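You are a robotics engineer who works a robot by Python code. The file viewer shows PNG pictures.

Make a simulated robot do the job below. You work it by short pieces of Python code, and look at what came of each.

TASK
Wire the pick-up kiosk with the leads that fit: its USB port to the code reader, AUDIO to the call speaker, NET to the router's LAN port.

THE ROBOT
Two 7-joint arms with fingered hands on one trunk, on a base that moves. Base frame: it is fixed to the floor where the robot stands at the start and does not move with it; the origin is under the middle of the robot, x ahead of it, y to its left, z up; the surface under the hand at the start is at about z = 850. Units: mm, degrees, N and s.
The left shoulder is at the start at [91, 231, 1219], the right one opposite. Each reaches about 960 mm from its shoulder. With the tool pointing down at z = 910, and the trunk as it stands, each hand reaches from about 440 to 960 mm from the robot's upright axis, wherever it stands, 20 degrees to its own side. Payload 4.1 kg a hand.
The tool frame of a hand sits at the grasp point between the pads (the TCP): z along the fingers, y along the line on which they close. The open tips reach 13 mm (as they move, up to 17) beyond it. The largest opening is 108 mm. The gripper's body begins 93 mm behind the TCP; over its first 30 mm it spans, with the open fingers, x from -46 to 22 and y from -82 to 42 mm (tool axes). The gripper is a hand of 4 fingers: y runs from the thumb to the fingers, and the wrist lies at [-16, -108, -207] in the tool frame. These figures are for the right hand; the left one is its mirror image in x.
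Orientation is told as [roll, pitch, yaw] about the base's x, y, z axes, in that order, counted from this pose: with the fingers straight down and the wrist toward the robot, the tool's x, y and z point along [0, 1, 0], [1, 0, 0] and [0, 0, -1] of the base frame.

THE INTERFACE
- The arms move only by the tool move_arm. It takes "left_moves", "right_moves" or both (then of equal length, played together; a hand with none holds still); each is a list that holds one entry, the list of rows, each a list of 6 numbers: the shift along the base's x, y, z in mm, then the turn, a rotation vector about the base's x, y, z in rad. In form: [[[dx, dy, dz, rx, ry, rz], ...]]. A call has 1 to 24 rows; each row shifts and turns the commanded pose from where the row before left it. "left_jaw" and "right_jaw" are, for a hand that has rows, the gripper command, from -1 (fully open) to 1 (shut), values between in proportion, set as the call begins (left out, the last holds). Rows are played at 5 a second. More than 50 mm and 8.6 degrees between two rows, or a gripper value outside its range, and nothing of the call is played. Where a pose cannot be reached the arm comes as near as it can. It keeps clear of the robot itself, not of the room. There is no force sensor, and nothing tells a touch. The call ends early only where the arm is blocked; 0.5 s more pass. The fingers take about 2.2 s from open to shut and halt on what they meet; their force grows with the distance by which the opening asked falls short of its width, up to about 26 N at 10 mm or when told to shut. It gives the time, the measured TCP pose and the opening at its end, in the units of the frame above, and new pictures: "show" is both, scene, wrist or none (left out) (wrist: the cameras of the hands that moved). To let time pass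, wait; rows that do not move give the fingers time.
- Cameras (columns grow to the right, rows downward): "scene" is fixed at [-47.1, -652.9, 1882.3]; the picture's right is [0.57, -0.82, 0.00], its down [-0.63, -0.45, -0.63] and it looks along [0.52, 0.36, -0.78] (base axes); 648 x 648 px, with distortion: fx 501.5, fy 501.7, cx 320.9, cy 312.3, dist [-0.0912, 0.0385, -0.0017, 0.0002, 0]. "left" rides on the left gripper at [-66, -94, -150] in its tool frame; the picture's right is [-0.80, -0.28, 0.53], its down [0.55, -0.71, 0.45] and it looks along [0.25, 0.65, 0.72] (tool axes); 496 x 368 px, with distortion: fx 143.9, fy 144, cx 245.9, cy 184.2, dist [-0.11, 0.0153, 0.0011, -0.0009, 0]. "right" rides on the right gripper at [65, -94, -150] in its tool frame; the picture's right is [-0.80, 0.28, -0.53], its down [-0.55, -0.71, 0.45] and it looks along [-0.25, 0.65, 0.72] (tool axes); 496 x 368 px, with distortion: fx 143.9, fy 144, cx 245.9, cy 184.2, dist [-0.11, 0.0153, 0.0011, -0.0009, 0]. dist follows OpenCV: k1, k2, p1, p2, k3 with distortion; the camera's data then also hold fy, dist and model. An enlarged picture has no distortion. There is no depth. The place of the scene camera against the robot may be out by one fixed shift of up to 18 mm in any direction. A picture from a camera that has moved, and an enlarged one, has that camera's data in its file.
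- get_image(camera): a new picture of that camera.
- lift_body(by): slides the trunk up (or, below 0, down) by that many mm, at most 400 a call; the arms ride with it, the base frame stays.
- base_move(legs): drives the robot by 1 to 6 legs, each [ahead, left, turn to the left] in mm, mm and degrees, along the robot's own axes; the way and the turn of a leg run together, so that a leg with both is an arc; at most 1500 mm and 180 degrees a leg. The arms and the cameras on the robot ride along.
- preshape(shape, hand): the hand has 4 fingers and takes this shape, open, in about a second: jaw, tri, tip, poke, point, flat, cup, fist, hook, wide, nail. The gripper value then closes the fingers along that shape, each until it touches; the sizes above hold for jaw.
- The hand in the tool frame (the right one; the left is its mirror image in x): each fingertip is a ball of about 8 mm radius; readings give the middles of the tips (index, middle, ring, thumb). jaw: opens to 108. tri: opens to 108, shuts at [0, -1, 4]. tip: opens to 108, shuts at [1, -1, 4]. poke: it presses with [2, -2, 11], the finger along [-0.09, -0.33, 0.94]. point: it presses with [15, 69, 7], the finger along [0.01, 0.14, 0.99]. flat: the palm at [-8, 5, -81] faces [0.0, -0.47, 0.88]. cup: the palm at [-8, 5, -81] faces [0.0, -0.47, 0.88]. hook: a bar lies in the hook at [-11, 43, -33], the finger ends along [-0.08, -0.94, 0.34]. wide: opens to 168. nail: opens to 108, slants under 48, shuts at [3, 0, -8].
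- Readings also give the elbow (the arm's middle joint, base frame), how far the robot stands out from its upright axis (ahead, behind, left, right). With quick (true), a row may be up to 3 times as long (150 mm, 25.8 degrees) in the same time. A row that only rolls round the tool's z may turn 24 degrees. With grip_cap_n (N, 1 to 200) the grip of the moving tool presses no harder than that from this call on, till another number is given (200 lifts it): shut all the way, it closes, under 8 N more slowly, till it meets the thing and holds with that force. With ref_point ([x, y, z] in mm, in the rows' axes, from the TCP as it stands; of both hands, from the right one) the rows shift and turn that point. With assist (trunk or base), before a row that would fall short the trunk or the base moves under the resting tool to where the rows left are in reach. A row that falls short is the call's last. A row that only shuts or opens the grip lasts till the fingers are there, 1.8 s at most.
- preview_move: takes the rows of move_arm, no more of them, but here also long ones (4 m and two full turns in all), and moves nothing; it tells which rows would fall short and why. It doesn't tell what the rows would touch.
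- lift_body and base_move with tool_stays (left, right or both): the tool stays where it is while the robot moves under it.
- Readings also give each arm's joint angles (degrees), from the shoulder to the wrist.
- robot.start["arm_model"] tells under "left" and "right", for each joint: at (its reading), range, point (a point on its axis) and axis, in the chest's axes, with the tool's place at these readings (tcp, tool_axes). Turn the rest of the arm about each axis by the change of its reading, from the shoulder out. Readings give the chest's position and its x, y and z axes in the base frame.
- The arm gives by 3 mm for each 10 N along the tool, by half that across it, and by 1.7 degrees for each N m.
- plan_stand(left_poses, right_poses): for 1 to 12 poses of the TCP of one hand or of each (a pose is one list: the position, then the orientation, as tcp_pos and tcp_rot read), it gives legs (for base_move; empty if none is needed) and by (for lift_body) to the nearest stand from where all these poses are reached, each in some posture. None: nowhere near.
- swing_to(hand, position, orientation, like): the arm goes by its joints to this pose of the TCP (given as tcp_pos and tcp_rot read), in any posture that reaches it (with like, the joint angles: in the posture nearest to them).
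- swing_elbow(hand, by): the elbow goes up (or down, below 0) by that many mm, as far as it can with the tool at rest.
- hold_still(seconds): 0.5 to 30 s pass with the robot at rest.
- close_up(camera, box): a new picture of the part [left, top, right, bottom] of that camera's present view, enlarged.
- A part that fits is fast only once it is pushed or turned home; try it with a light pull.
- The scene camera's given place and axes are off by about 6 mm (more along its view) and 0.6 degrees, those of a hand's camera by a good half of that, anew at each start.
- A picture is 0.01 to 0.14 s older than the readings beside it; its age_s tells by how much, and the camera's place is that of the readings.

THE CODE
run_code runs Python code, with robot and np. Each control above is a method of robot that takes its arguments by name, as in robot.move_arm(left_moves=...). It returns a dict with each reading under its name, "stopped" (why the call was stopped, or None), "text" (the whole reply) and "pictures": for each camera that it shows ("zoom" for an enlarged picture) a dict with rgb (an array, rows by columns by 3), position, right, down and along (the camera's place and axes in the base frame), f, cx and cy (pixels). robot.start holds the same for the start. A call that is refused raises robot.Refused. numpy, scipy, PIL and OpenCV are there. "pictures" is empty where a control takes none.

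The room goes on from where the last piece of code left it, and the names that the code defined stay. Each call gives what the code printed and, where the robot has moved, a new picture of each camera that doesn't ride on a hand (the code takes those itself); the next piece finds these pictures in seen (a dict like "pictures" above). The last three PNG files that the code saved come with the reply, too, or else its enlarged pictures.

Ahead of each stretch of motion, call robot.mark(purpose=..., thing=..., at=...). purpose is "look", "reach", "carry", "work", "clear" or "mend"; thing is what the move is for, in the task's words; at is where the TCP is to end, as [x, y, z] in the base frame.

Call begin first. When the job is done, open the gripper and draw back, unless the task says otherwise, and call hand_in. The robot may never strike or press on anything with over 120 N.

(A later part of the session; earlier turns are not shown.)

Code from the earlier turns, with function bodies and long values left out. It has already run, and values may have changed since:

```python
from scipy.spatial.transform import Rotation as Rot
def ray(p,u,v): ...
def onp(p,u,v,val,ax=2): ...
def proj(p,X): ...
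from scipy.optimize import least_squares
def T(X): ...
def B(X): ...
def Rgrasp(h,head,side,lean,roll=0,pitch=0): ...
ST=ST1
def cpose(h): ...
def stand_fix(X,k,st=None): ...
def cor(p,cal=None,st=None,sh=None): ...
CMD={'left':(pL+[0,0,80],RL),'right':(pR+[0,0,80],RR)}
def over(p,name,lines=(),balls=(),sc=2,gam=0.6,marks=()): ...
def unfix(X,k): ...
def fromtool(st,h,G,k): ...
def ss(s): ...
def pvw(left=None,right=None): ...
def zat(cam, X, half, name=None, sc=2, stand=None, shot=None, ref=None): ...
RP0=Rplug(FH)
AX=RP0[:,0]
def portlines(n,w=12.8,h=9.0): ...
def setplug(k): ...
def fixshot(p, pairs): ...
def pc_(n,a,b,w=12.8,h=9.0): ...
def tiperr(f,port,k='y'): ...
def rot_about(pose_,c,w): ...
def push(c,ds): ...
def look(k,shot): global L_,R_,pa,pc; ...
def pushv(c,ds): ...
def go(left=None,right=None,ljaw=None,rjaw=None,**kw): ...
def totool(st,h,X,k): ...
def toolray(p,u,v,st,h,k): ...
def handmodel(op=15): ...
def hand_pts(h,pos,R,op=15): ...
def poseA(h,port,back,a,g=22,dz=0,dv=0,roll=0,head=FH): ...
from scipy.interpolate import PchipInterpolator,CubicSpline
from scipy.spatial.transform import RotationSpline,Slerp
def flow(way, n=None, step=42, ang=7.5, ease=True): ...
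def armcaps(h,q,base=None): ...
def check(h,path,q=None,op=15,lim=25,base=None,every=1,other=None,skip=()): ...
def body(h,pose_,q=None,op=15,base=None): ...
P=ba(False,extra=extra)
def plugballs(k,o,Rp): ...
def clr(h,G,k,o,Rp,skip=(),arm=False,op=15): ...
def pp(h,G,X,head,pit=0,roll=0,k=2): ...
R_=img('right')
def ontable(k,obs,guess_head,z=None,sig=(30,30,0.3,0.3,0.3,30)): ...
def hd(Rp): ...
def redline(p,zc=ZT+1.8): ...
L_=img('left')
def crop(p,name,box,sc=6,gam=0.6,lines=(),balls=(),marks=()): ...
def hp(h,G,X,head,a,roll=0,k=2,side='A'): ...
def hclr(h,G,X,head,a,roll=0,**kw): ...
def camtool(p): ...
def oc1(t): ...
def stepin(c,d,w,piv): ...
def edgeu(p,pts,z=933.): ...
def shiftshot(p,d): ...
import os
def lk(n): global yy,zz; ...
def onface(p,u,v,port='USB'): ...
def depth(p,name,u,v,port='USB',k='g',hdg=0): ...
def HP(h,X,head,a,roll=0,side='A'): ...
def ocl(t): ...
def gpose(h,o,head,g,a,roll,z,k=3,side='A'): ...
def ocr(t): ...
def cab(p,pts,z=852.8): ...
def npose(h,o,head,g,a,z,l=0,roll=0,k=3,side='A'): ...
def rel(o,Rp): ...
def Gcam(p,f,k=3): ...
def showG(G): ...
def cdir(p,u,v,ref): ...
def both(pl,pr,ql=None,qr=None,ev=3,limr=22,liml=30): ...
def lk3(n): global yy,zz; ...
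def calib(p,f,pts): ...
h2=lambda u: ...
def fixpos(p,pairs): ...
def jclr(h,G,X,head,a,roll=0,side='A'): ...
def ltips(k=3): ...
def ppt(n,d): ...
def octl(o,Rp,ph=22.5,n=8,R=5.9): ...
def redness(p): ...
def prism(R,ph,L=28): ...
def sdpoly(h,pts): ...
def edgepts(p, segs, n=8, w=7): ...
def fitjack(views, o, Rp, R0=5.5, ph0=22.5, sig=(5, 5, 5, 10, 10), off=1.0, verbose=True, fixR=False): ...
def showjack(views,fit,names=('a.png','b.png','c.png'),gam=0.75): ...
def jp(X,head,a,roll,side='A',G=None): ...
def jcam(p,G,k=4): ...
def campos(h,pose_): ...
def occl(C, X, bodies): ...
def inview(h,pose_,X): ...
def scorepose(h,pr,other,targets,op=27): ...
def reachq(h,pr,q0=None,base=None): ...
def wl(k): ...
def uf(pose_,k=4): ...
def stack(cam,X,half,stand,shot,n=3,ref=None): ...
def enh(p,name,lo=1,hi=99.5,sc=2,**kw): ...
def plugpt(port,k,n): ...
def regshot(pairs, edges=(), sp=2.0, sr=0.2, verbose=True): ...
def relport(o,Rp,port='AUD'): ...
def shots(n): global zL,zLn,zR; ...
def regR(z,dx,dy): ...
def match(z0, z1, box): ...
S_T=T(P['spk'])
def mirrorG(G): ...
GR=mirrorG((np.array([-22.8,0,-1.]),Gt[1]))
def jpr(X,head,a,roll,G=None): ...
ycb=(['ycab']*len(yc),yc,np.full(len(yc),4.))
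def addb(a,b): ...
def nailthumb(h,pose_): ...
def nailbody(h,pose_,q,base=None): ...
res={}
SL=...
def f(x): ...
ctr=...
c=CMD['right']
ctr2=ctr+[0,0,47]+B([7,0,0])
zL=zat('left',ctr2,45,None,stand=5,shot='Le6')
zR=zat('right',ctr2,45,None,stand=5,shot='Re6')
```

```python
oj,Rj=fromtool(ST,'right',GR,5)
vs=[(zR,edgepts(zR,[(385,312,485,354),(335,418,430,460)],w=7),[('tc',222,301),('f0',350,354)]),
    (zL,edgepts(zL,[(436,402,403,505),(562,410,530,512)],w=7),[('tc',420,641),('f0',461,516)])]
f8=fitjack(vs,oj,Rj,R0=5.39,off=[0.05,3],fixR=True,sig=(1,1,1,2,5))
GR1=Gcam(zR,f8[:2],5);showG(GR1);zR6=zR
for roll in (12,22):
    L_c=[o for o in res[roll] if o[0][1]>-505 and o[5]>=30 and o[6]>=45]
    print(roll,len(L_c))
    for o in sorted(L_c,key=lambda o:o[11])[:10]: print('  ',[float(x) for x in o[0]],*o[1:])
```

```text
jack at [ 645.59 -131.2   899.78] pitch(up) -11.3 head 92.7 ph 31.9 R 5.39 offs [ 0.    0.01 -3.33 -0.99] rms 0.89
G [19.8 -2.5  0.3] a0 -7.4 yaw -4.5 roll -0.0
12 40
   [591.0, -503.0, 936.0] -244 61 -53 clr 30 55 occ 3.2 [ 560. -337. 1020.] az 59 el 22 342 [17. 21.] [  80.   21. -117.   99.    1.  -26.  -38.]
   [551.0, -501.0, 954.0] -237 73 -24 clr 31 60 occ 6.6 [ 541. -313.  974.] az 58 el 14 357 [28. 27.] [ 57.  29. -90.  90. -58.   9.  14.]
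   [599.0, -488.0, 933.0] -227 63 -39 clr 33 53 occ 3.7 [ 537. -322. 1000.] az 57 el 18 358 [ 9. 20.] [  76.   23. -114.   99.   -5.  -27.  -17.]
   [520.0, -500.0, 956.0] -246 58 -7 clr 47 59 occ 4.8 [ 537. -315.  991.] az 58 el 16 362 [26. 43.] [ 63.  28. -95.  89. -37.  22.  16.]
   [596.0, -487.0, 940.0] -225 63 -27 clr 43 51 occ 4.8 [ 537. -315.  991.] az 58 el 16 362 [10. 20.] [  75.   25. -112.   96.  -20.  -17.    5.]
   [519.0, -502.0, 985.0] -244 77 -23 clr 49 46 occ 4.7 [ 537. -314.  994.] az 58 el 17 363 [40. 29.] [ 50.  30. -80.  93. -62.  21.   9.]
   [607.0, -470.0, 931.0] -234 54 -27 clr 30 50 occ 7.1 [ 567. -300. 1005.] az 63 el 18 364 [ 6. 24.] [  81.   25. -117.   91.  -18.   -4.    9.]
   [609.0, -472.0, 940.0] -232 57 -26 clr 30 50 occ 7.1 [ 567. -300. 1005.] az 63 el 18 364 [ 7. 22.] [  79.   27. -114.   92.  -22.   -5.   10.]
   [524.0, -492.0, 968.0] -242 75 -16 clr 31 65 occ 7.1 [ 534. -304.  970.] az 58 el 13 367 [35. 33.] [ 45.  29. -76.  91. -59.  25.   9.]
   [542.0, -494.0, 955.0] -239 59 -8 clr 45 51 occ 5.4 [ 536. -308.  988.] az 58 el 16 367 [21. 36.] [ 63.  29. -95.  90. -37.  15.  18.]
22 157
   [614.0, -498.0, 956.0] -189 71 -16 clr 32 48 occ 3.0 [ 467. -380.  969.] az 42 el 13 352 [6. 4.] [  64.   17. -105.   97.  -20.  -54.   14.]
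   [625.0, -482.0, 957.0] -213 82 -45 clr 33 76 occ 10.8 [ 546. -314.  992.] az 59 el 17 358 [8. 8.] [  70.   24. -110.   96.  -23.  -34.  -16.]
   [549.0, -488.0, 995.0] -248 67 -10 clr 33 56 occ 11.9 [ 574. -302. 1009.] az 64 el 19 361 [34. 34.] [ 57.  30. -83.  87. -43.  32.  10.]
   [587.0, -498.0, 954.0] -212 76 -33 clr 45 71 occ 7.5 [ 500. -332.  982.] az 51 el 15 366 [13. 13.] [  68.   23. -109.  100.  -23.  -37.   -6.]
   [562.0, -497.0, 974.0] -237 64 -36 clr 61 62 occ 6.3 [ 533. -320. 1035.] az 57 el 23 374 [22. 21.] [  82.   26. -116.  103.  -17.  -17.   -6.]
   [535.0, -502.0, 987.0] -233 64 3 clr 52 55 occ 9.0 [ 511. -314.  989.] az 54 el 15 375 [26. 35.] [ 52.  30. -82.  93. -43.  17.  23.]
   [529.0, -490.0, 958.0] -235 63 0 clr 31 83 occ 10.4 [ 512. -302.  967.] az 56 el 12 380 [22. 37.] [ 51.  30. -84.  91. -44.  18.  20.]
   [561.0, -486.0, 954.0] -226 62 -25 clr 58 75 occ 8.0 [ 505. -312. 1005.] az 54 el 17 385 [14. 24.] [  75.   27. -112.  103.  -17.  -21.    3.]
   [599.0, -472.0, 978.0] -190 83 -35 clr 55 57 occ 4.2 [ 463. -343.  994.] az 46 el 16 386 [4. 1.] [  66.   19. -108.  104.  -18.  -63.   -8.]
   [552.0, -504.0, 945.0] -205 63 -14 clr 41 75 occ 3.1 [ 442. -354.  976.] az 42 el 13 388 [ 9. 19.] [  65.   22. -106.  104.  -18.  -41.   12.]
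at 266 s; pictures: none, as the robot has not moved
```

```python
GR=(np.array([20.3,-1.5,-0.5]),GR1[1])
for h in CMD: CMD[h]=(cpose(h)[0],CMD[h][1])
def alignR(G,roll,pit=0,head=-0.5):
    # hand heading and lean that lay the jack along the port's axis at this roll
    f=lambda x:(RP0.T@(Rgrasp('right',x[0],'A',-x[1],roll)@G[1][:,0]))[1:]-[np.radians(head+0.5),np.radians(pit)]
    return least_squares(f,[0,0]).x
hh,aa=alignR(GR,18);print(hh,aa,jclr('right',GR,S_T,hh,aa,18))
obsL=HP('left',(590,-478,968),-203,70,-25)
wr=[CMD['right'],HP('right',(692,-150,985),82,4),HP('right',(735,-190,1045),68,5),HP('right',(745,-320,1055),42,6,4),HP('right',(732,-455,1055),16,3,10),HP('right',(676,-555,1015),2,-4,14),jpr(S_T+[-42,3,45],hh,aa,18),jpr(S_T+[-24,0,3],hh,aa,18)]
pr=flow(wr,n=40)
wl_=[CMD['left'],HP('left',(606,-60,1130),-138,28,-3),HP('left',(590,-230,1110),-165,45,-10),HP('left',(585,-390,1040),-190,62,-20),obsL]
pl=[CMD['left']]*14+flow(wl_,n=26)
ql,qr=both(pl,pr,ev=2,limr=22,liml=30)
C=campos('left',obsL);br=nailbody('right',jpr(S_T+[-17,0,0],hh,aa,18),qr)
print(T(C),inview('left',obsL,P['spk']),[occl(C,t,[br,ycb]) for t in (P['spk'],P['spk']-AX*5,P['spk']-AX*12)])
print(max(np.linalg.norm(a[0]-b[0]) for a,b in zip(pr[:-1],pr[1:])),max(np.degrees(Rot.from_matrix(a[1]@b[1].T).magnitude()) for a,b in zip(pl[:-1],pl[1:])))
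```

```text
-5.180931395919434 -5.983849762366639 {'spk:idx': 10.9, 'spk:thB': 6.7, 'spk:idxK': 13.1, 'spk:th': 9.0, 'spk:idxP': 11.0, 'spk:thP': 9.2}
0 0 [ 652. -150. 912.] q [ 83.  3. -106.  78.  46. -72. 114.] e 0.0 [] | 0 [ 617.  81. 1130.] q [ 87.  95. -108. 130.  39. -40.  46.] e 0.0 [] | 
2 0 [ 665. -149. 936.] q [ 82.  3. -100.  77.  46. -76. 110.] e 0.0 [] | 0 [ 617.  81. 1130.] q [ 81.  96. -101. 130.  41. -41.  45.] e 0.0 [] | 
4 0 [ 679. -149. 963.] q [ 83.  4. -97. 76. 47. -78. 108.] e 0.0 [] | 0 [ 617.  81. 1130.] q [ 78. 96. -97. 130. 41. -42. 44.] e 0.0 [] | 
6 0 [ 695. -151. 990.] q [ 85.  4. -94. 74. 50. -80. 107.] e 0.0 [] | 0 [ 617.  81. 1130.] q [ 75. 96. -94. 130. 42. -43. 43.] e 0.0 [] | 
7 0 [ 706. -155. 1006.] q [ 87.  4. -94. 73. 53. -81. 107.] e 0.0 ['other cam/idxK=71'] | 0 [ 617.  81. 1130.] q [ 74. 96. -93. 130. 42. -43. 43.] e 0.0 [] | 
8 0 [ 718. -164. 1023.] q [ 89.  4. -94. 71. 56. -82. 107.] e 0.0 ['other cam/idxK=67'] | 0 [ 617.  81. 1130.] q [ 73. 96. -92. 130. 42. -43. 42.] e 0.0 [] | 
9 0 [ 729. -176. 1037.] q [ 90.  5. -94. 70. 58. -83. 108.] e 0.0 ['other cam/idxK=73'] | 0 [ 617.  81. 1130.] q [ 73. 96. -91. 130. 42. -43. 42.] e 0.0 [] | 
10 0 [ 735. -189. 1045.] q [ 92.  6. -95. 70. 61. -84. 110.] e 0.0 [] | 0 [ 617.  81. 1130.] q [ 72. 95. -90. 130. 42. -43. 42.] e 0.0 [] | 
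12 0 [ 738. -220. 1050.] q [ 94.  9. -97. 72. 67. -85. 115.] e 0.0 [] | 0 [ 617.  81. 1130.] q [ 71. 95. -88. 130. 43. -44. 42.] e 0.0 [] | 
14 0 [ 741. -258. 1053.] q [ 96.  12. -100.  75.  73. -86. 120.] e 0.0 [] | 0 [ 616.  64. 1130.] q [ 70. 94. -87. 131. 42. -45. 41.] e 0.0 [] | 
16 0 [ 744. -300. 1055.] q [ 97.  16. -102.  77.  78. -86. 125.] e 0.0 [] | 0 [ 613.  26. 1130.] q [ 71. 91. -87. 134. 39. -48. 40.] e 0.0 [] | 
18 0 [ 745. -340. 1055.] q [ 97.  20. -104.  79.  82. -86. 129.] e 0.0 [] | 0 [ 609. -19. 1130.] q [ 75. 87. -91. 137. 36. -50. 39.] e 0.0 [] | 
20 0 [ 744. -380. 1055.] q [ 97.  25. -104.  83.  84. -86. 135.] e 0.0 [] | 0 [ 605. -68. 1130.] q [ 85.  82. -102. 139.  32. -51.  41.] e 0.0 [] | 
22 0 [ 739. -420. 1055.] q [ 96.  31. -104.  86.  86. -86. 140.] e 0.0 [] | 0 [ 600. -118. 1127.] q [ 96.  74. -116. 140.  21. -50.  48.] e 0.0 [] | 
24 0 [ 731. -458. 1055.] q [ 95.  36. -103.  90.  88. -85. 145.] e 0.0 [] | 0 [ 595. -169. 1121.] q [ 98.  66. -120. 140.  15. -53.  49.] e 0.0 [] | 
26 0 [ 713. -495. 1047.] q [ 90. 43. -98. 97. 82. -88. 153.] e 0.0 [] | 0 [ 591. -220. 1112.] q [ 97.  58. -119. 139.  11. -57.  45.] e 0.0 [] | 
28 0 [ 690. -530. 1031.] q [ 75. 49. -83. 104. 72. -98. 157.] e 0.0 [] | 0 [ 588. -270. 1099.] q [ 92.  50. -115. 137.  8. -61.  38.] e 0.0 [] | 
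30 0 [ 675. -558. 1013.] q [ 65.  51. -73. 108.  66. -102. 160.] e 0.0 [] | 0 [ 585. -317. 1080.] q [ 85.  44. -110. 133.  4. -63.  27.] e 0.0 [] | 
32 0 [ 667. -581. 985.] q [ 56.  52. -66. 108.  60. -103. 159.] e 0.0 [] | 0 [ 585. -362. 1056.] q [ 78.  38. -106. 128.  0. -63.  16.] e 0.0 [] | 
34 0 [ 661. -598. 953.] q [ 48.  50. -60. 107.  54. -103. 157.] e 0.0 ['other fore/ring=77'] | 0 [ 585. -402. 1033.] q [ 73.  33. -104. 122.  -3. -60.  6.] e 0.0 [] | 
35 0 [ 660. -603. 938.] q [ 45.  49. -58. 105.  51. -103. 156.] e 0.0 ['other fore/ring=72'] | 0 [ 586. -420. 1020.] q [ 70.  31. -103. 119.  -5. -57.  2.] e 0.0 [] | 
36 0 [ 661. -605. 925.] q [ 43.  47. -56. 104.  48. -103. 155.] e 0.0 ['other fore/ring=68'] | 0 [ 587. -437. 1006.] q [ 67.  29. -102. 115.  -7. -54.  -2.] e 0.0 [] | 
37 0 [ 666. -607. 913.] q [ 42.  46. -55. 101.  47. -102. 153.] e 0.0 ['other fore/ring=66'] | 0 [ 588. -452. 992.] q [ 65.  27. -101. 112.  -9. -51.  -5.] e 0.0 [] | 
38 0 [ 672. -607. 901.] q [ 41.  44. -54.  99.  45. -102. 152.] e 0.0 ['other fore/ring=64'] | 0 [ 589. -466. 980.] q [ 63.  25. -100. 108. -11. -48.  -8.] e 0.0 [] | 
39 0 [ 678. -607. 890.] q [ 40.  42. -54.  96.  43. -101. 150.] e 0.0 ['other fore/ring=61'] | 0 [ 590. -478. 968.] q [ 61. 24. -99. 105. -12. -45. -10.] e 0.0 [] | 
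[ 474.53 -331.52  998.01] [8. 9.] [[('nth', 6.2), ('ycab', 44.8)], [('nth', 5.1), ('ycab', 45.5)], [('nth', 1.8), ('ycab', 46.5)]]
23.020624208543687 5.289928338819627
at 266 s; pictures: none, as the robot has not moved
```

```python
pr=[uf(x,5) for x in flow([(stand_fix(CMD['right'][0],5)[0],CMD['right'][1])]+wr[1:],n=36)]
pl=[CMD['left']]*12+[uf(x,5) for x in flow([(stand_fix(CMD['left'][0],5)[0],CMD['left'][1])]+wl_[1:],n=24)]
pvw(left=pl[:21],right=pr[:21])
robot.mark(purpose='carry',thing='audio lead: jack for the call speaker (left hand comes to watch the port)',at=[float(x) for x in pr[-1][0]])
r=go(left=pl[:21],right=pr[:21])
look(5,'e7');over(R_,'a.png');over(L_,'b.png')
oj,Rj=fromtool(ST,'right',GR,5);zR=zat('right',oj+Rj@[-10,0,0],45,None,stand=5,shot='Re7');over(zR,'c.png',gam=0.7,lines=octl(*jcam(zR,GR1,5),32,8,5.39))
```

```text
left_moves max step 27.9 5.5
right_moves max step 24.5 4.4
every row is in reach
 err left [-1.42 -3.03  2.31] [-0.08 -0.16 -0.13]
 err right [-3.45  0.67  1.3 ] [-0.06 -0.13 -0.06]
t=271.2 stopped=None base=[-4.6, -335.1, -6.7] chestz=1331.2
 left: T=[ 596.22 -139.78 1127.3 ] rot=[36.1, 5.0, -67.6] w=20.1 nail q=[94.0, 72.7, -113.3, 142.0, 20.3, -53.6, 45.5] el=[ 369.  189. 1444.] tips=[-2.3, 18.1, -7.2],[-1.4, -18.4, -9.0]
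 right: T=[ 733.79 -424.48 1056.3 ] rot=[-3.3, 8.5, -75.6] w=2.6 nail q=[90.9, 33.1, -94.7, 89.0, 80.6, -93.3, 142.1] el=[ 510. -630. 1379.] tips=[3.5, 8.7, -8.5],[1.9, -9.4, -9.6]
 >> ["left joints allow a turn about the tool's z of: [250.0, -70.0]", "right joints allow a turn about the tool's z of: [70.0, -110.0]"]
at 271 s; pictures: scene, a.png, b.png, c.png
```

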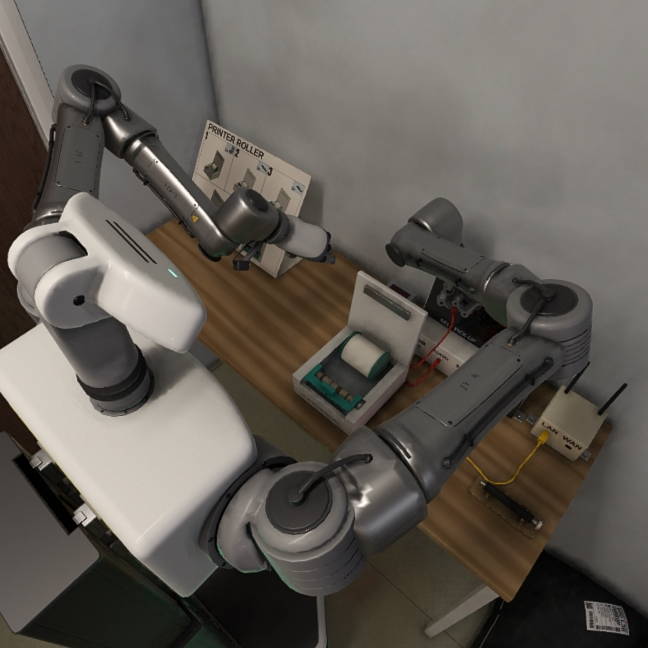

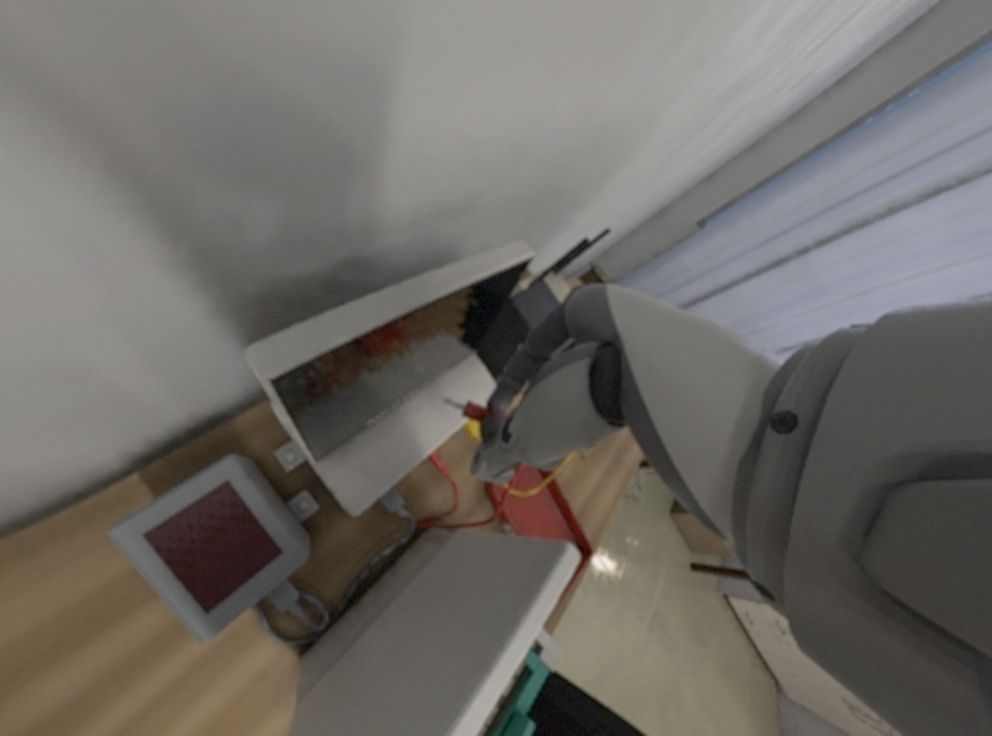

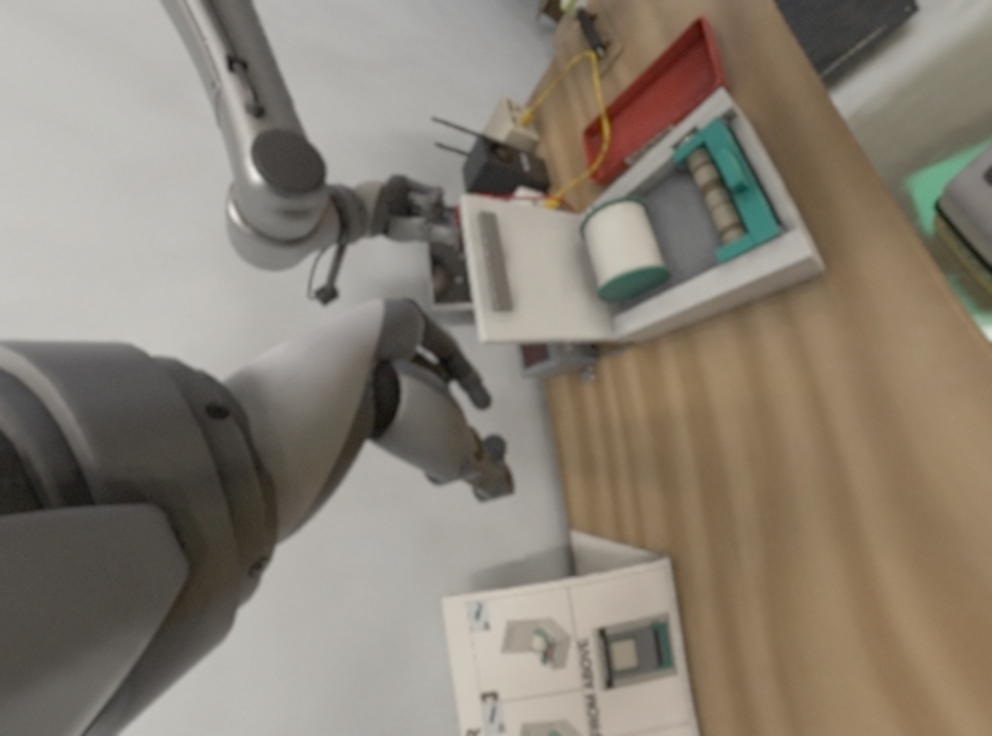

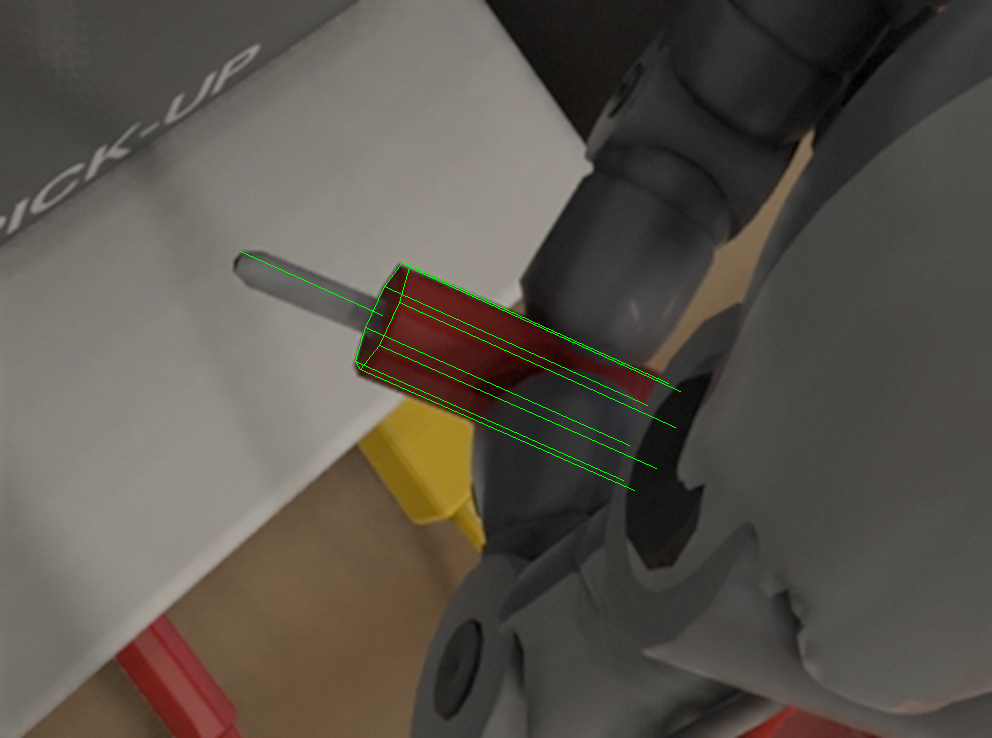

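```python
pl2=[pl[20]]+pl[21:];pr2=[pr[20]]+pr[21:]
def resamp(path,n):
    t=np.arange(len(path));f=PchipInterpolator(t,np.array([p_[0] for p_ in path]));g=Slerp(t,Rot.from_matrix([p_[1] for p_ in path]))
    s=np.linspace(0,1,n+1)[1:];s=(0.7*s+0.3*ss(s))*t[-1];return [(f(x),g(min(x,t[-1])).as_matrix()) for x in s]
pl2=resamp(pl2,18);pr2=resamp(pr2,18);pvw(left=pl2,right=pr2)
r=go(left=pl2,right=pr2)
look(5,'e8')
def shots2(n):
    global zR,zL,zRw
    zL=stack('left',P['spk']+RP0@[-15,0,8],45,5,'L'+n);zR=stack('right',P['spk']+RP0@[-15,0,5],50,5,'R'+n)
    enh(zL,'a.png',gam=0.6);enh(zR,'b.png',gam=0.6)
shots2('e8');over(R_,'c.png')
```

```text
left_moves max step 26.2 5.2
right_moves max step 22.8 3.0
every row is in reach
 err left [ 2.43  0.06 -1.4 ] [ 0.04 -0.13  0.26]
 err right [-2.59 -0.03 -0.2 ] [-0.04 -0.2   0.01]
t=276.1 stopped=None base=[-4.6, -335.1, -6.7] chestz=1337.6
 left: T=[ 591.98 -476.46  966.6 ] rot=[70.1, 25.1, -119.9] w=20.1 nail q=[81.4, 20.2, -121.1, 104.2, -21.2, -48.3, 23.5] el=[ 509.  -78. 1283.] tips=[-2.3, 18.1, -7.2],[-1.4, -18.4, -9.0]
 right: T=[ 675.33 -605.63  889.6 ] rot=[6.2, 18.0, -102.3] w=2.1 nail q=[69.0, 52.4, -98.2, 100.9, 64.6, -75.1, 170.2] el=[ 441. -784. 1290.] tips=[2.8, 8.2, -7.0],[1.9, -9.4, -9.6]
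 >> ["left joints allow a turn about the tool's z of: [50.0, -160.0]", "right joints allow a turn about the tool's z of: [30.0, -360.0]"]
at 276 s; pictures: scene, a.png, b.png, c.png
```

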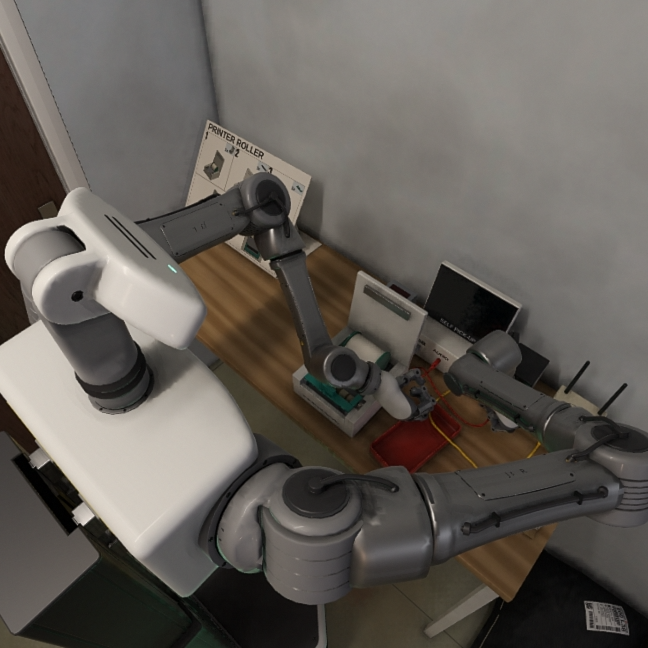

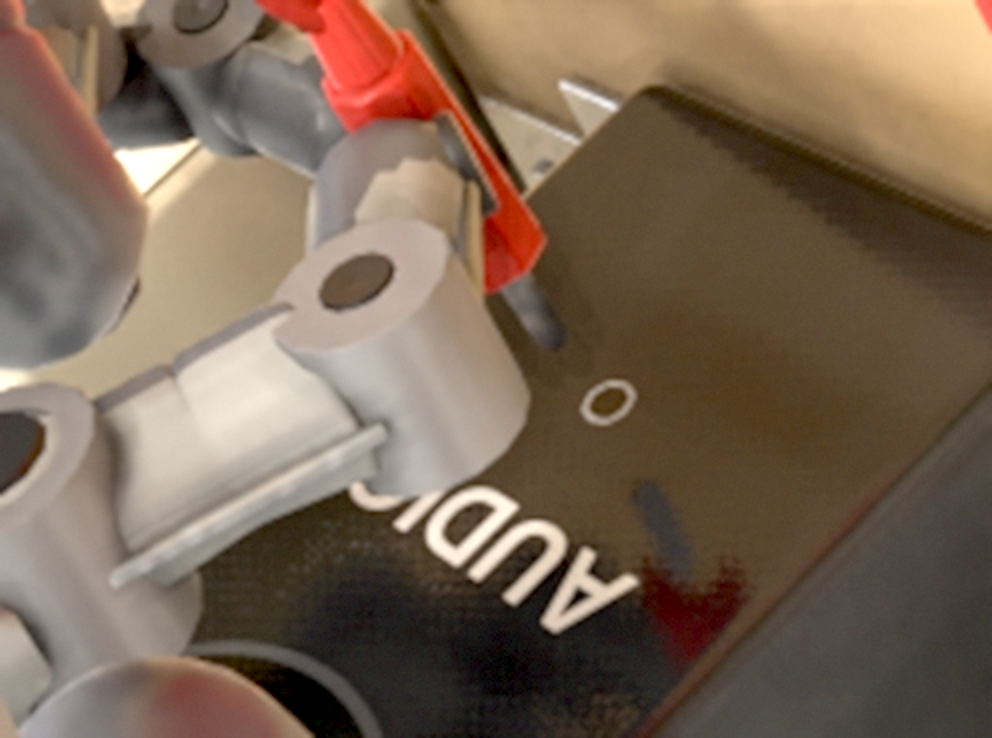

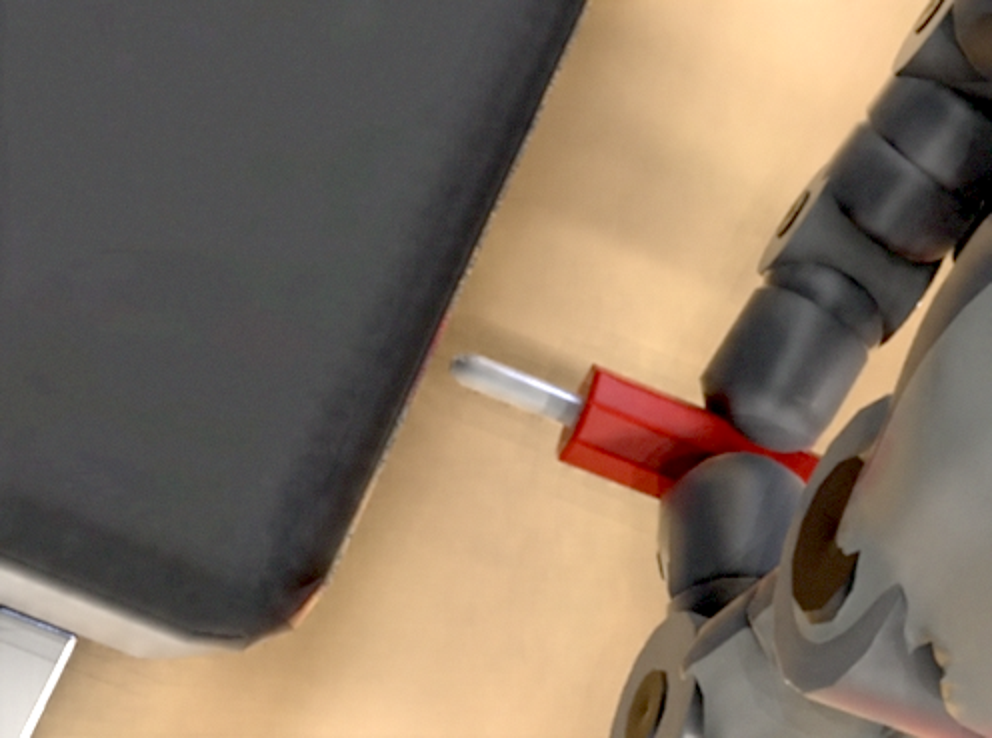

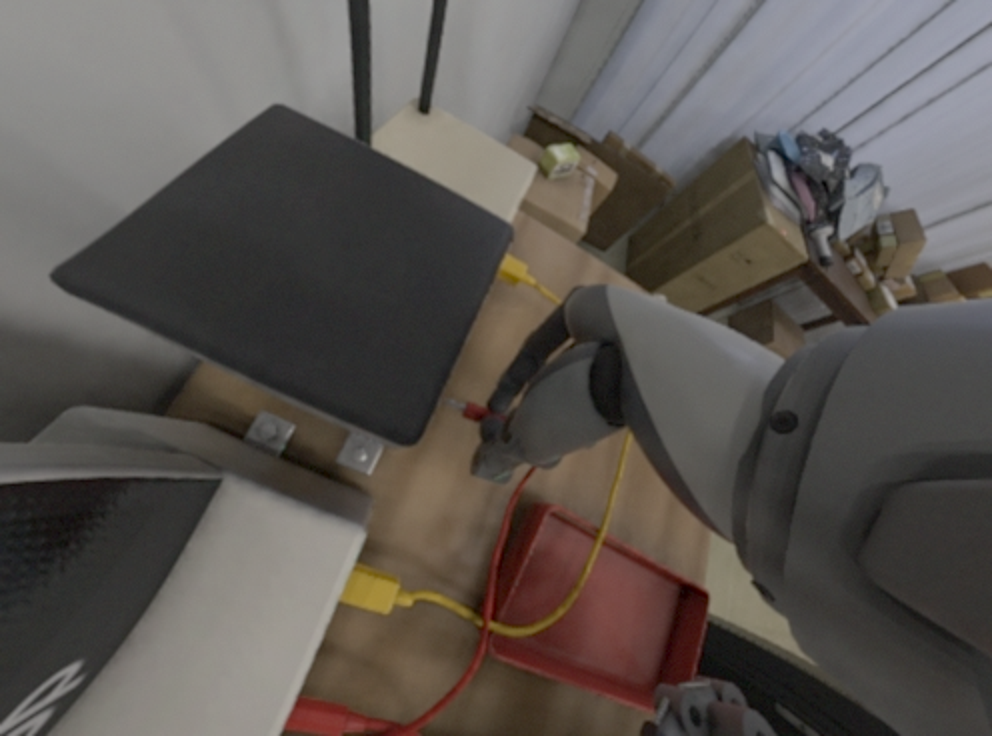

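```python
def regL(z,hole,marks):
    regshot([(z,P['spk'],*hole,0.08)]+[(z,P['spk']+RP0@SL[n],u,v,0.4) for n,(u,v) in marks.items()])
def mirtip(z,t,m):
    q=cor(z);f=lambda x:np.concatenate([proj(q,P['spk']+RP0@x)[0]-[h2(t[0]),h2(t[1])],proj(q,P['spk']+RP0@(x*[-1,1,1]))[0]-[h2(m[0]),h2(m[1])]])
    s=least_squares(f,[-5.,0,0]);print('tip centre by mirror',s.x.round(2),'res px',s.fun.round(1));return s.x
regL(zL,(608,402),dict(Abl=(637,577),Atop=(553,632),Abr=(585,546)))
x=mirtip(zL,(547,332),(648,497))
crop(zL,'a.png',(470,250,750,600),sc=6,gam=0.45);os.remove('_t.png')
oj,Rj=fromtool(ST,'right',GR,5);relport(oj,Rj,'spk')
vs=[(zL,edgepts(zL,[(415,43,540,225),(330,103,346,128)],w=6),[('tc',547,332),('r0',367,73)]),
    (zR,edgepts(zR,[(605,369,700,407),(568,463,655,494)],w=7),[('tc',466,370),('f0',578,414)])]
f9=fitjack(vs,oj,Rj,R0=5.39,off=[0.05,2],fixR=True,sig=(5,5,5,10,10));relport(*f9[:2],'spk');showjack(vs,f9,('b.png','c.png'),gam=0.5);showG(Gcam(zR,f9[:2],5))
```

```text
Le8 [-0.43  0.64  0.09 -0.04  0.03  0.08] res [ 0.3  0.1  0.1  1.  -2.9 -1.7 -1.  -0.3]
tip centre by mirror [-13.08   0.45   1.93] res px [ 0.5 -0.3 -0.6  0.3]
face [-26.6   -0.26   2.87] tip [-12.6   -0.26   2.92] pitch 0.2 head 0.0
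jack at [ 699.13 -609.96  891.4 ] pitch(up) -2.2 head 1.4 ph 6.4 R 5.39 offs [-0.   -0.    0.05  2.95] rms 1.1
face [-23.33  -1.88   1.65] tip [-9.35 -1.41  1.12] pitch -2.2 head 1.9
G [21.  -0.5  0.6] a0 -10.2 yaw -5.5 roll -0.1
at 276 s; pictures: a.png, b.png, c.png
```

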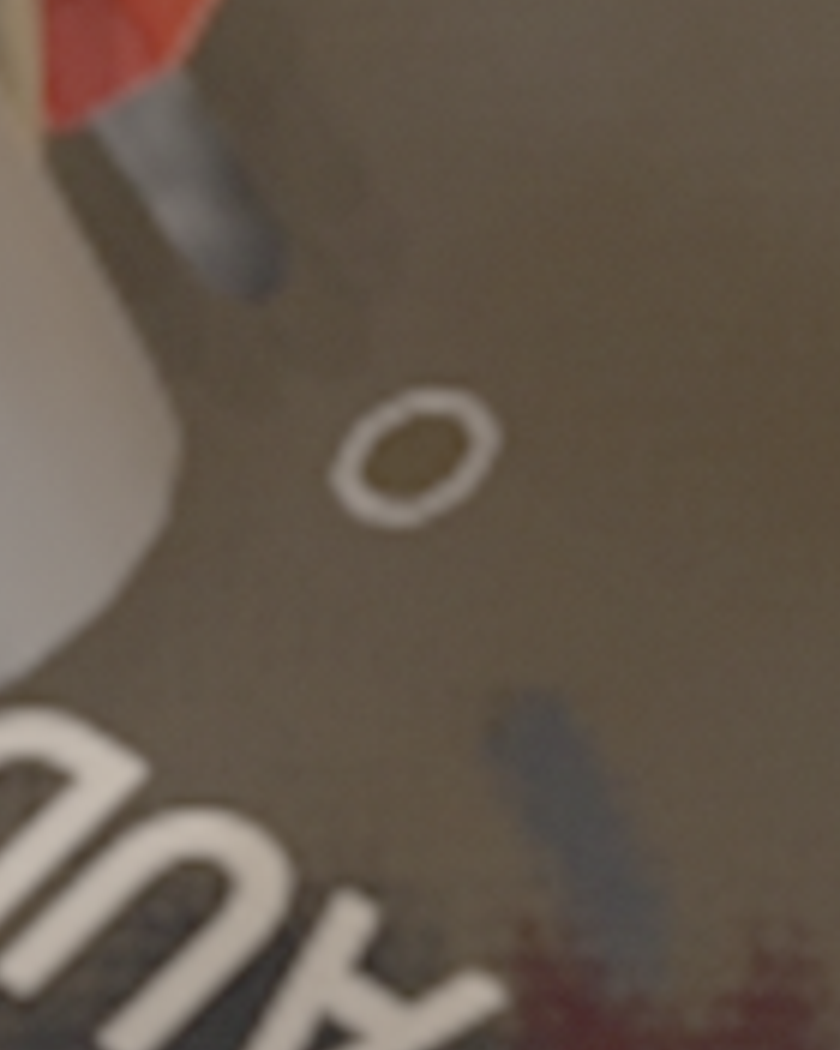

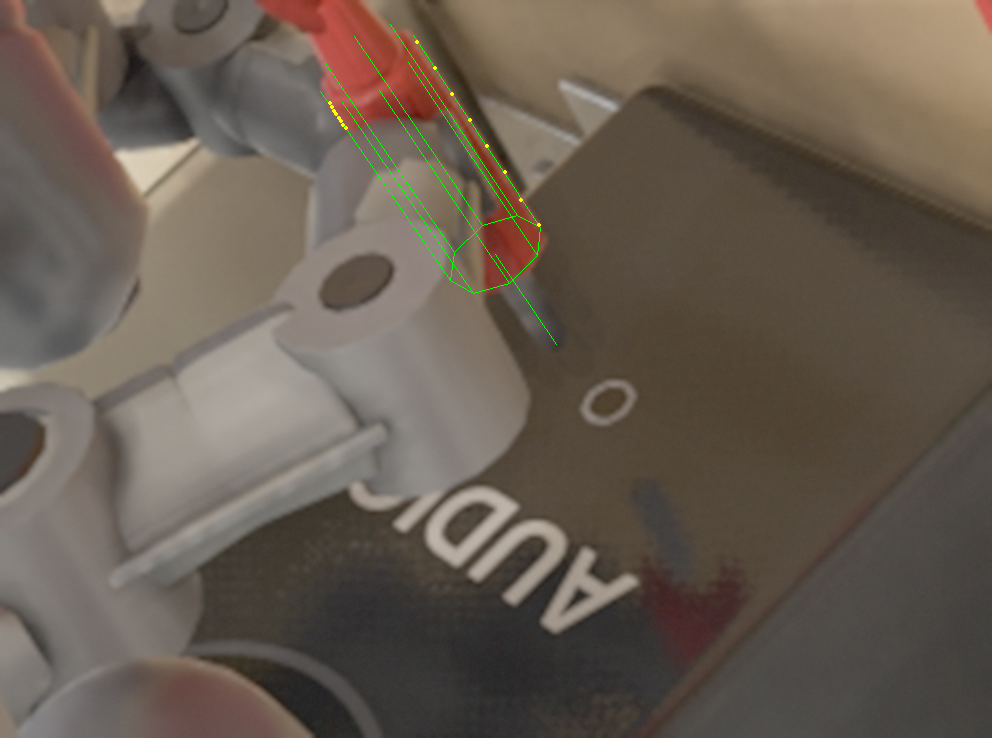

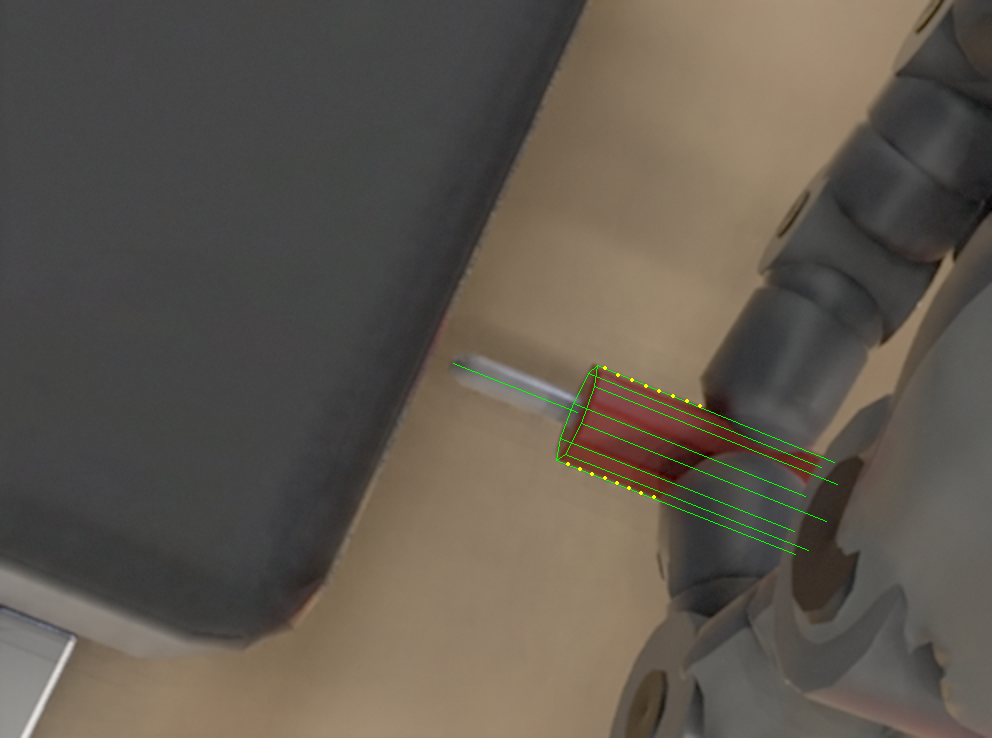

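```python
tipW=P['spk']+RP0@(x+[1.75,0,0])
c=CMD['right'];tg_=stepin(c,(8.3,-0.3,-1.9),(0,-1.8,-1.2),unfix(tipW,5))
tw=(stand_fix(cpose('right')[0],5)[0]+tg_[0]-c[0]+AX*18,tg_[1]);check('right',[tw],lim=16)
robot.mark(purpose='work',thing="audio jack into the call speaker's AUDIO port",at=[float(v) for v in tg_[0]+AX*17])
r=go(right=flow([c,tg_],n=4))
shots2('e9');crop(zL,'c.png',(470,250,750,600),sc=6,gam=0.45);os.remove('_t.png')
```

```text
0 [ 702. -607.  887.] q [ 43.  42. -57.  91.  43. -97. 151.] e 0.0 ['spk:th=9']
 err right [ 0.78  1.44 -0.97] [-0.1  -0.2  -0.08]
t=277.4 stopped=None base=[-4.6, -335.1, -6.7] chestz=1337.6
 left: T=[ 591.92 -476.77  966.6 ] rot=[70.1, 25.2, -119.9] w=20.1 nail q=[81.4, 20.2, -121.1, 104.2, -21.2, -48.3, 23.5] el=[ 509.  -78. 1283.] tips=[-2.3, 18.1, -7.2],[-1.4, -18.4, -9.0]
 right: T=[ 687.1  -603.85  885.9 ] rot=[8.1, 18.1, -103.0] w=2.1 nail q=[68.5, 51.6, -97.9, 99.4, 63.1, -74.7, 171.7] el=[ 444. -784. 1288.] tips=[2.8, 8.2, -7.0],[1.9, -9.4, -9.6]
 >> ["right joints allow a turn about the tool's z of: [40.0, -360.0]"]
at 277 s; pictures: scene, a.png, b.png, c.png
```

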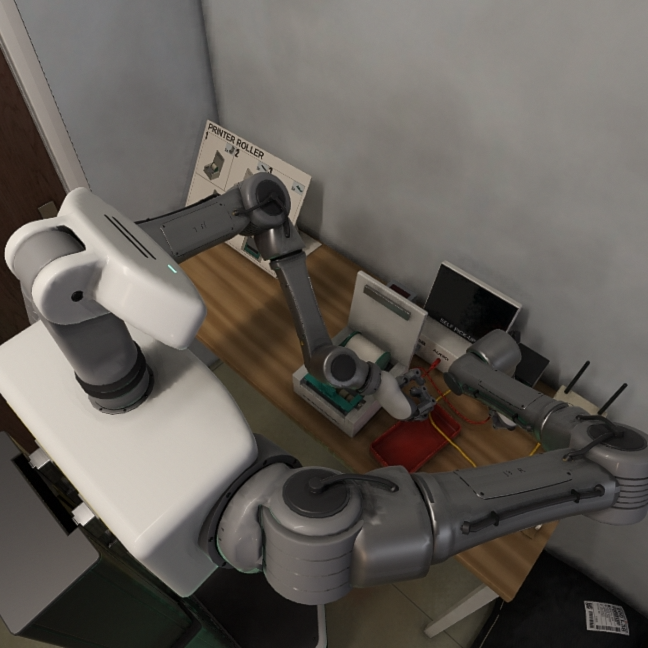

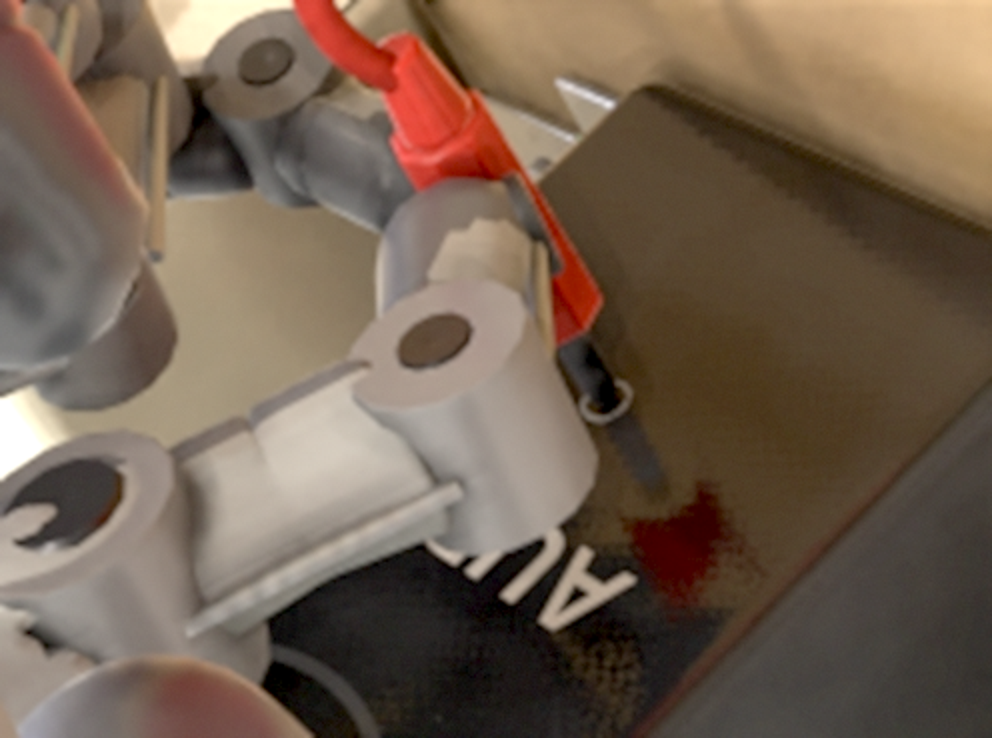

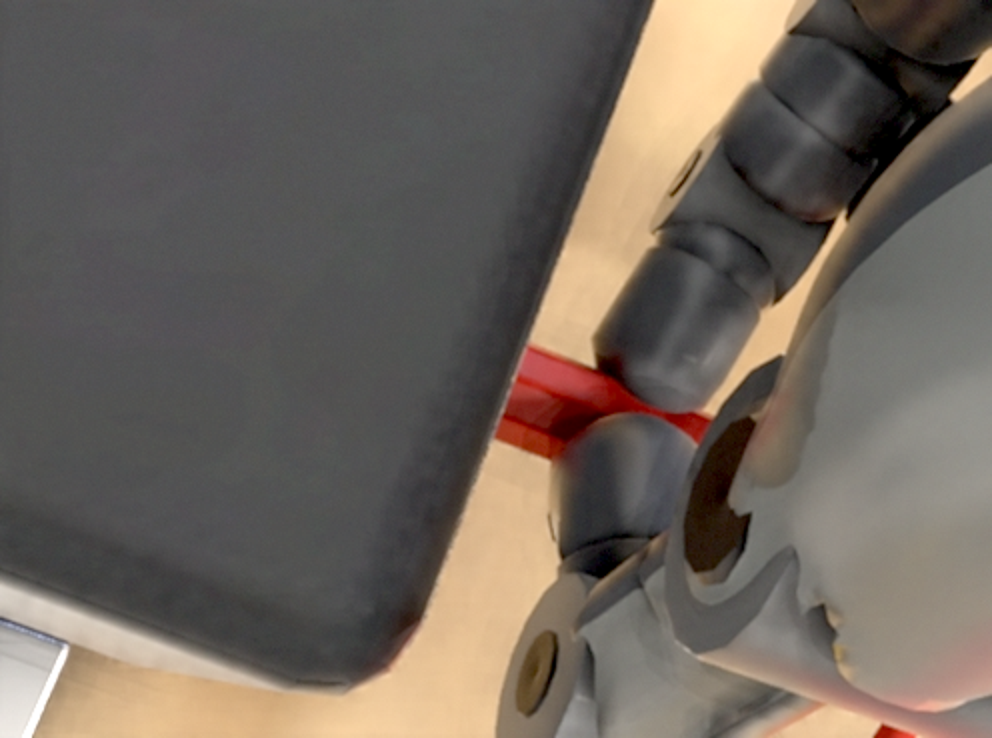

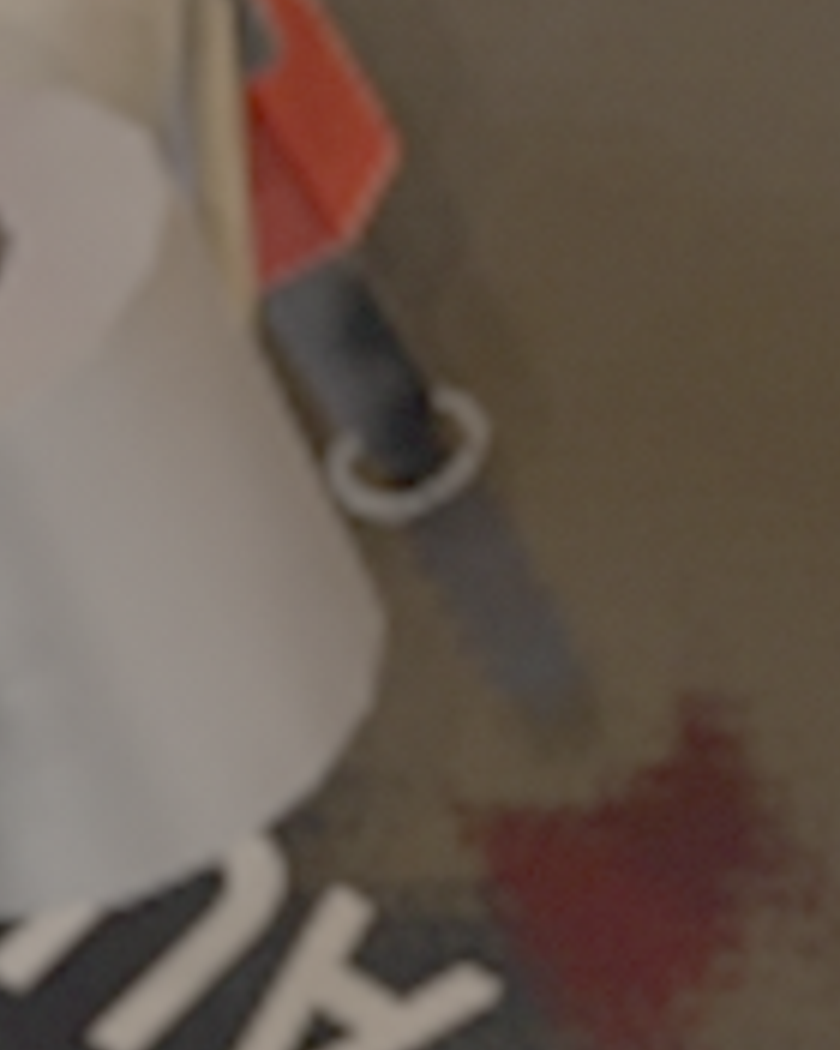

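```python
zR8=vs[1][0];zL8=vs[0][0];zR9=zR;zL9=zL
Gj=Gcam(zR8,f9[:2],5)
def tip_from_edge(z,seg,corner):
    E=edgepts(z,[seg],n=10,w=8);q=cor(z);X=np.array([RP0.T@(onp(q,u,v,1000.5)-P['spk']) for u,v in E]);cn=RP0.T@(onp(q,h2(corner[0]),h2(corner[1]),1000.5)-P['spk'])
    br_=RP0.T@(onp(q,h2(corner[2]),h2(corner[3]),854)-P['spk'])
    o,Rp=jcam(z,Gj,5);t=RP0.T@(o+Rp@[12.25,0,0]-P['spk']);print('edge u',X[:,0].mean().round(2),'corner',cn.round(2),'bracket',br_.round(2),'tip centre',t.round(2),'cam',(RP0.T@(q['position']-P['spk'])).round(1));return t-[X[:,0].mean(),cn[1],0]
t8=tip_from_edge(zR8,(580,15,360,520),(245,648,76,637));t9=tip_from_edge(zR9,(648,10,440,570),(345,690,68,645));print('moved',(t9-t8).round(2),'so tip centre',(x+t9-t8).round(2))
d_,mx=match(zL8,zL9,(540,545,650,640));print(d_,mx)
regL(zL9,(608+d_[0],402+d_[1]),dict(Abl=(637+d_[0],577+d_[1]),Atop=(553+d_[0],632+d_[1])))
dj,mx=match(zL8,zL9,(440,110,550,260)) if False else (np.array([602-545,299-240.]),0)
q=cor(zL9)
for uu in (-1.5,-2.0,-2.5,-3.0,-3.5):
    X=onp(q,0,0,0) if False else None
    o,d=ray(q,h2(601.5),h2(395));X=o+d*((P['spk']+AX*uu-o)@AX)/(d@AX);print(uu,(RP0.T@(X-P['spk'])).round(2))
```

```text
edge u 1.53 corner [  3.14  38.24 110.75] bracket [ 11.85  38.8  -35.75] tip centre [-11.1   -1.47   1.18] cam [  7.1  40.5 175.8]
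edge u 2.41 corner [  4.16  38.1  110.75] bracket [ 12.66  38.92 -35.75] tip centre [ 0.35 -1.42 -0.59] cam [ 14.   40.3 174.5]
moved [10.57  0.19 -1.78] so tip centre [-2.5   0.63  0.15]
[-2.5 -1.5] 0.993
Le9 [-0.17  0.74 -0.04 -0.05  0.02  0.05] res [ 0.2  0.   0.1  1.  -3.  -1.7]
-1.5 [-1.5   0.61  0.32]
-2.0 [-2.    1.16  0.53]
-2.5 [-2.5   1.71  0.74]
-3.0 [-3.    2.26  0.96]
-3.5 [-3.5   2.82  1.17]
at 277 s; pictures: none, as the robot has not moved
```

```python
c=CMD['right']
r=go(right=pushv(c,[(0.2,-1.0,-0.3),(1.8,-1.0,-0.3),(3.8,-1.0,-0.3),(6,-1.0,-0.3)]))
shots2('f0');crop(zL,'c.png',(470,250,750,600),sc=6,gam=0.45);os.remove('_t.png')
```

```text
err right [-0.97  0.11 -1.07] [-0.1  -0.2   0.02]
t=278.7 stopped=None base=[-4.6, -335.1, -6.7] chestz=1338.4
 left: T=[ 591.71 -476.7   966.7 ] rot=[70.1, 25.2, -119.9] w=20.1 nail q=[81.4, 20.2, -121.1, 104.1, -21.2, -48.3, 23.5] el=[ 505.  -80. 1286.] tips=[-2.3, 18.1, -7.2],[-1.4, -18.4, -9.0]
 right: T=[ 691.33 -606.23  885.5 ] rot=[8.1, 18.1, -102.9] w=2.2 nail q=[68.4, 51.1, -97.8, 98.1, 63.4, -74.4, 170.8] el=[ 446. -782. 1286.] tips=[2.8, 8.2, -7.0],[1.9, -9.4, -9.6]
 >> ["right joints allow a turn about the tool's z of: [40.0, -360.0]"]
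at 279 s; pictures: scene, a.png, b.png, c.png
```

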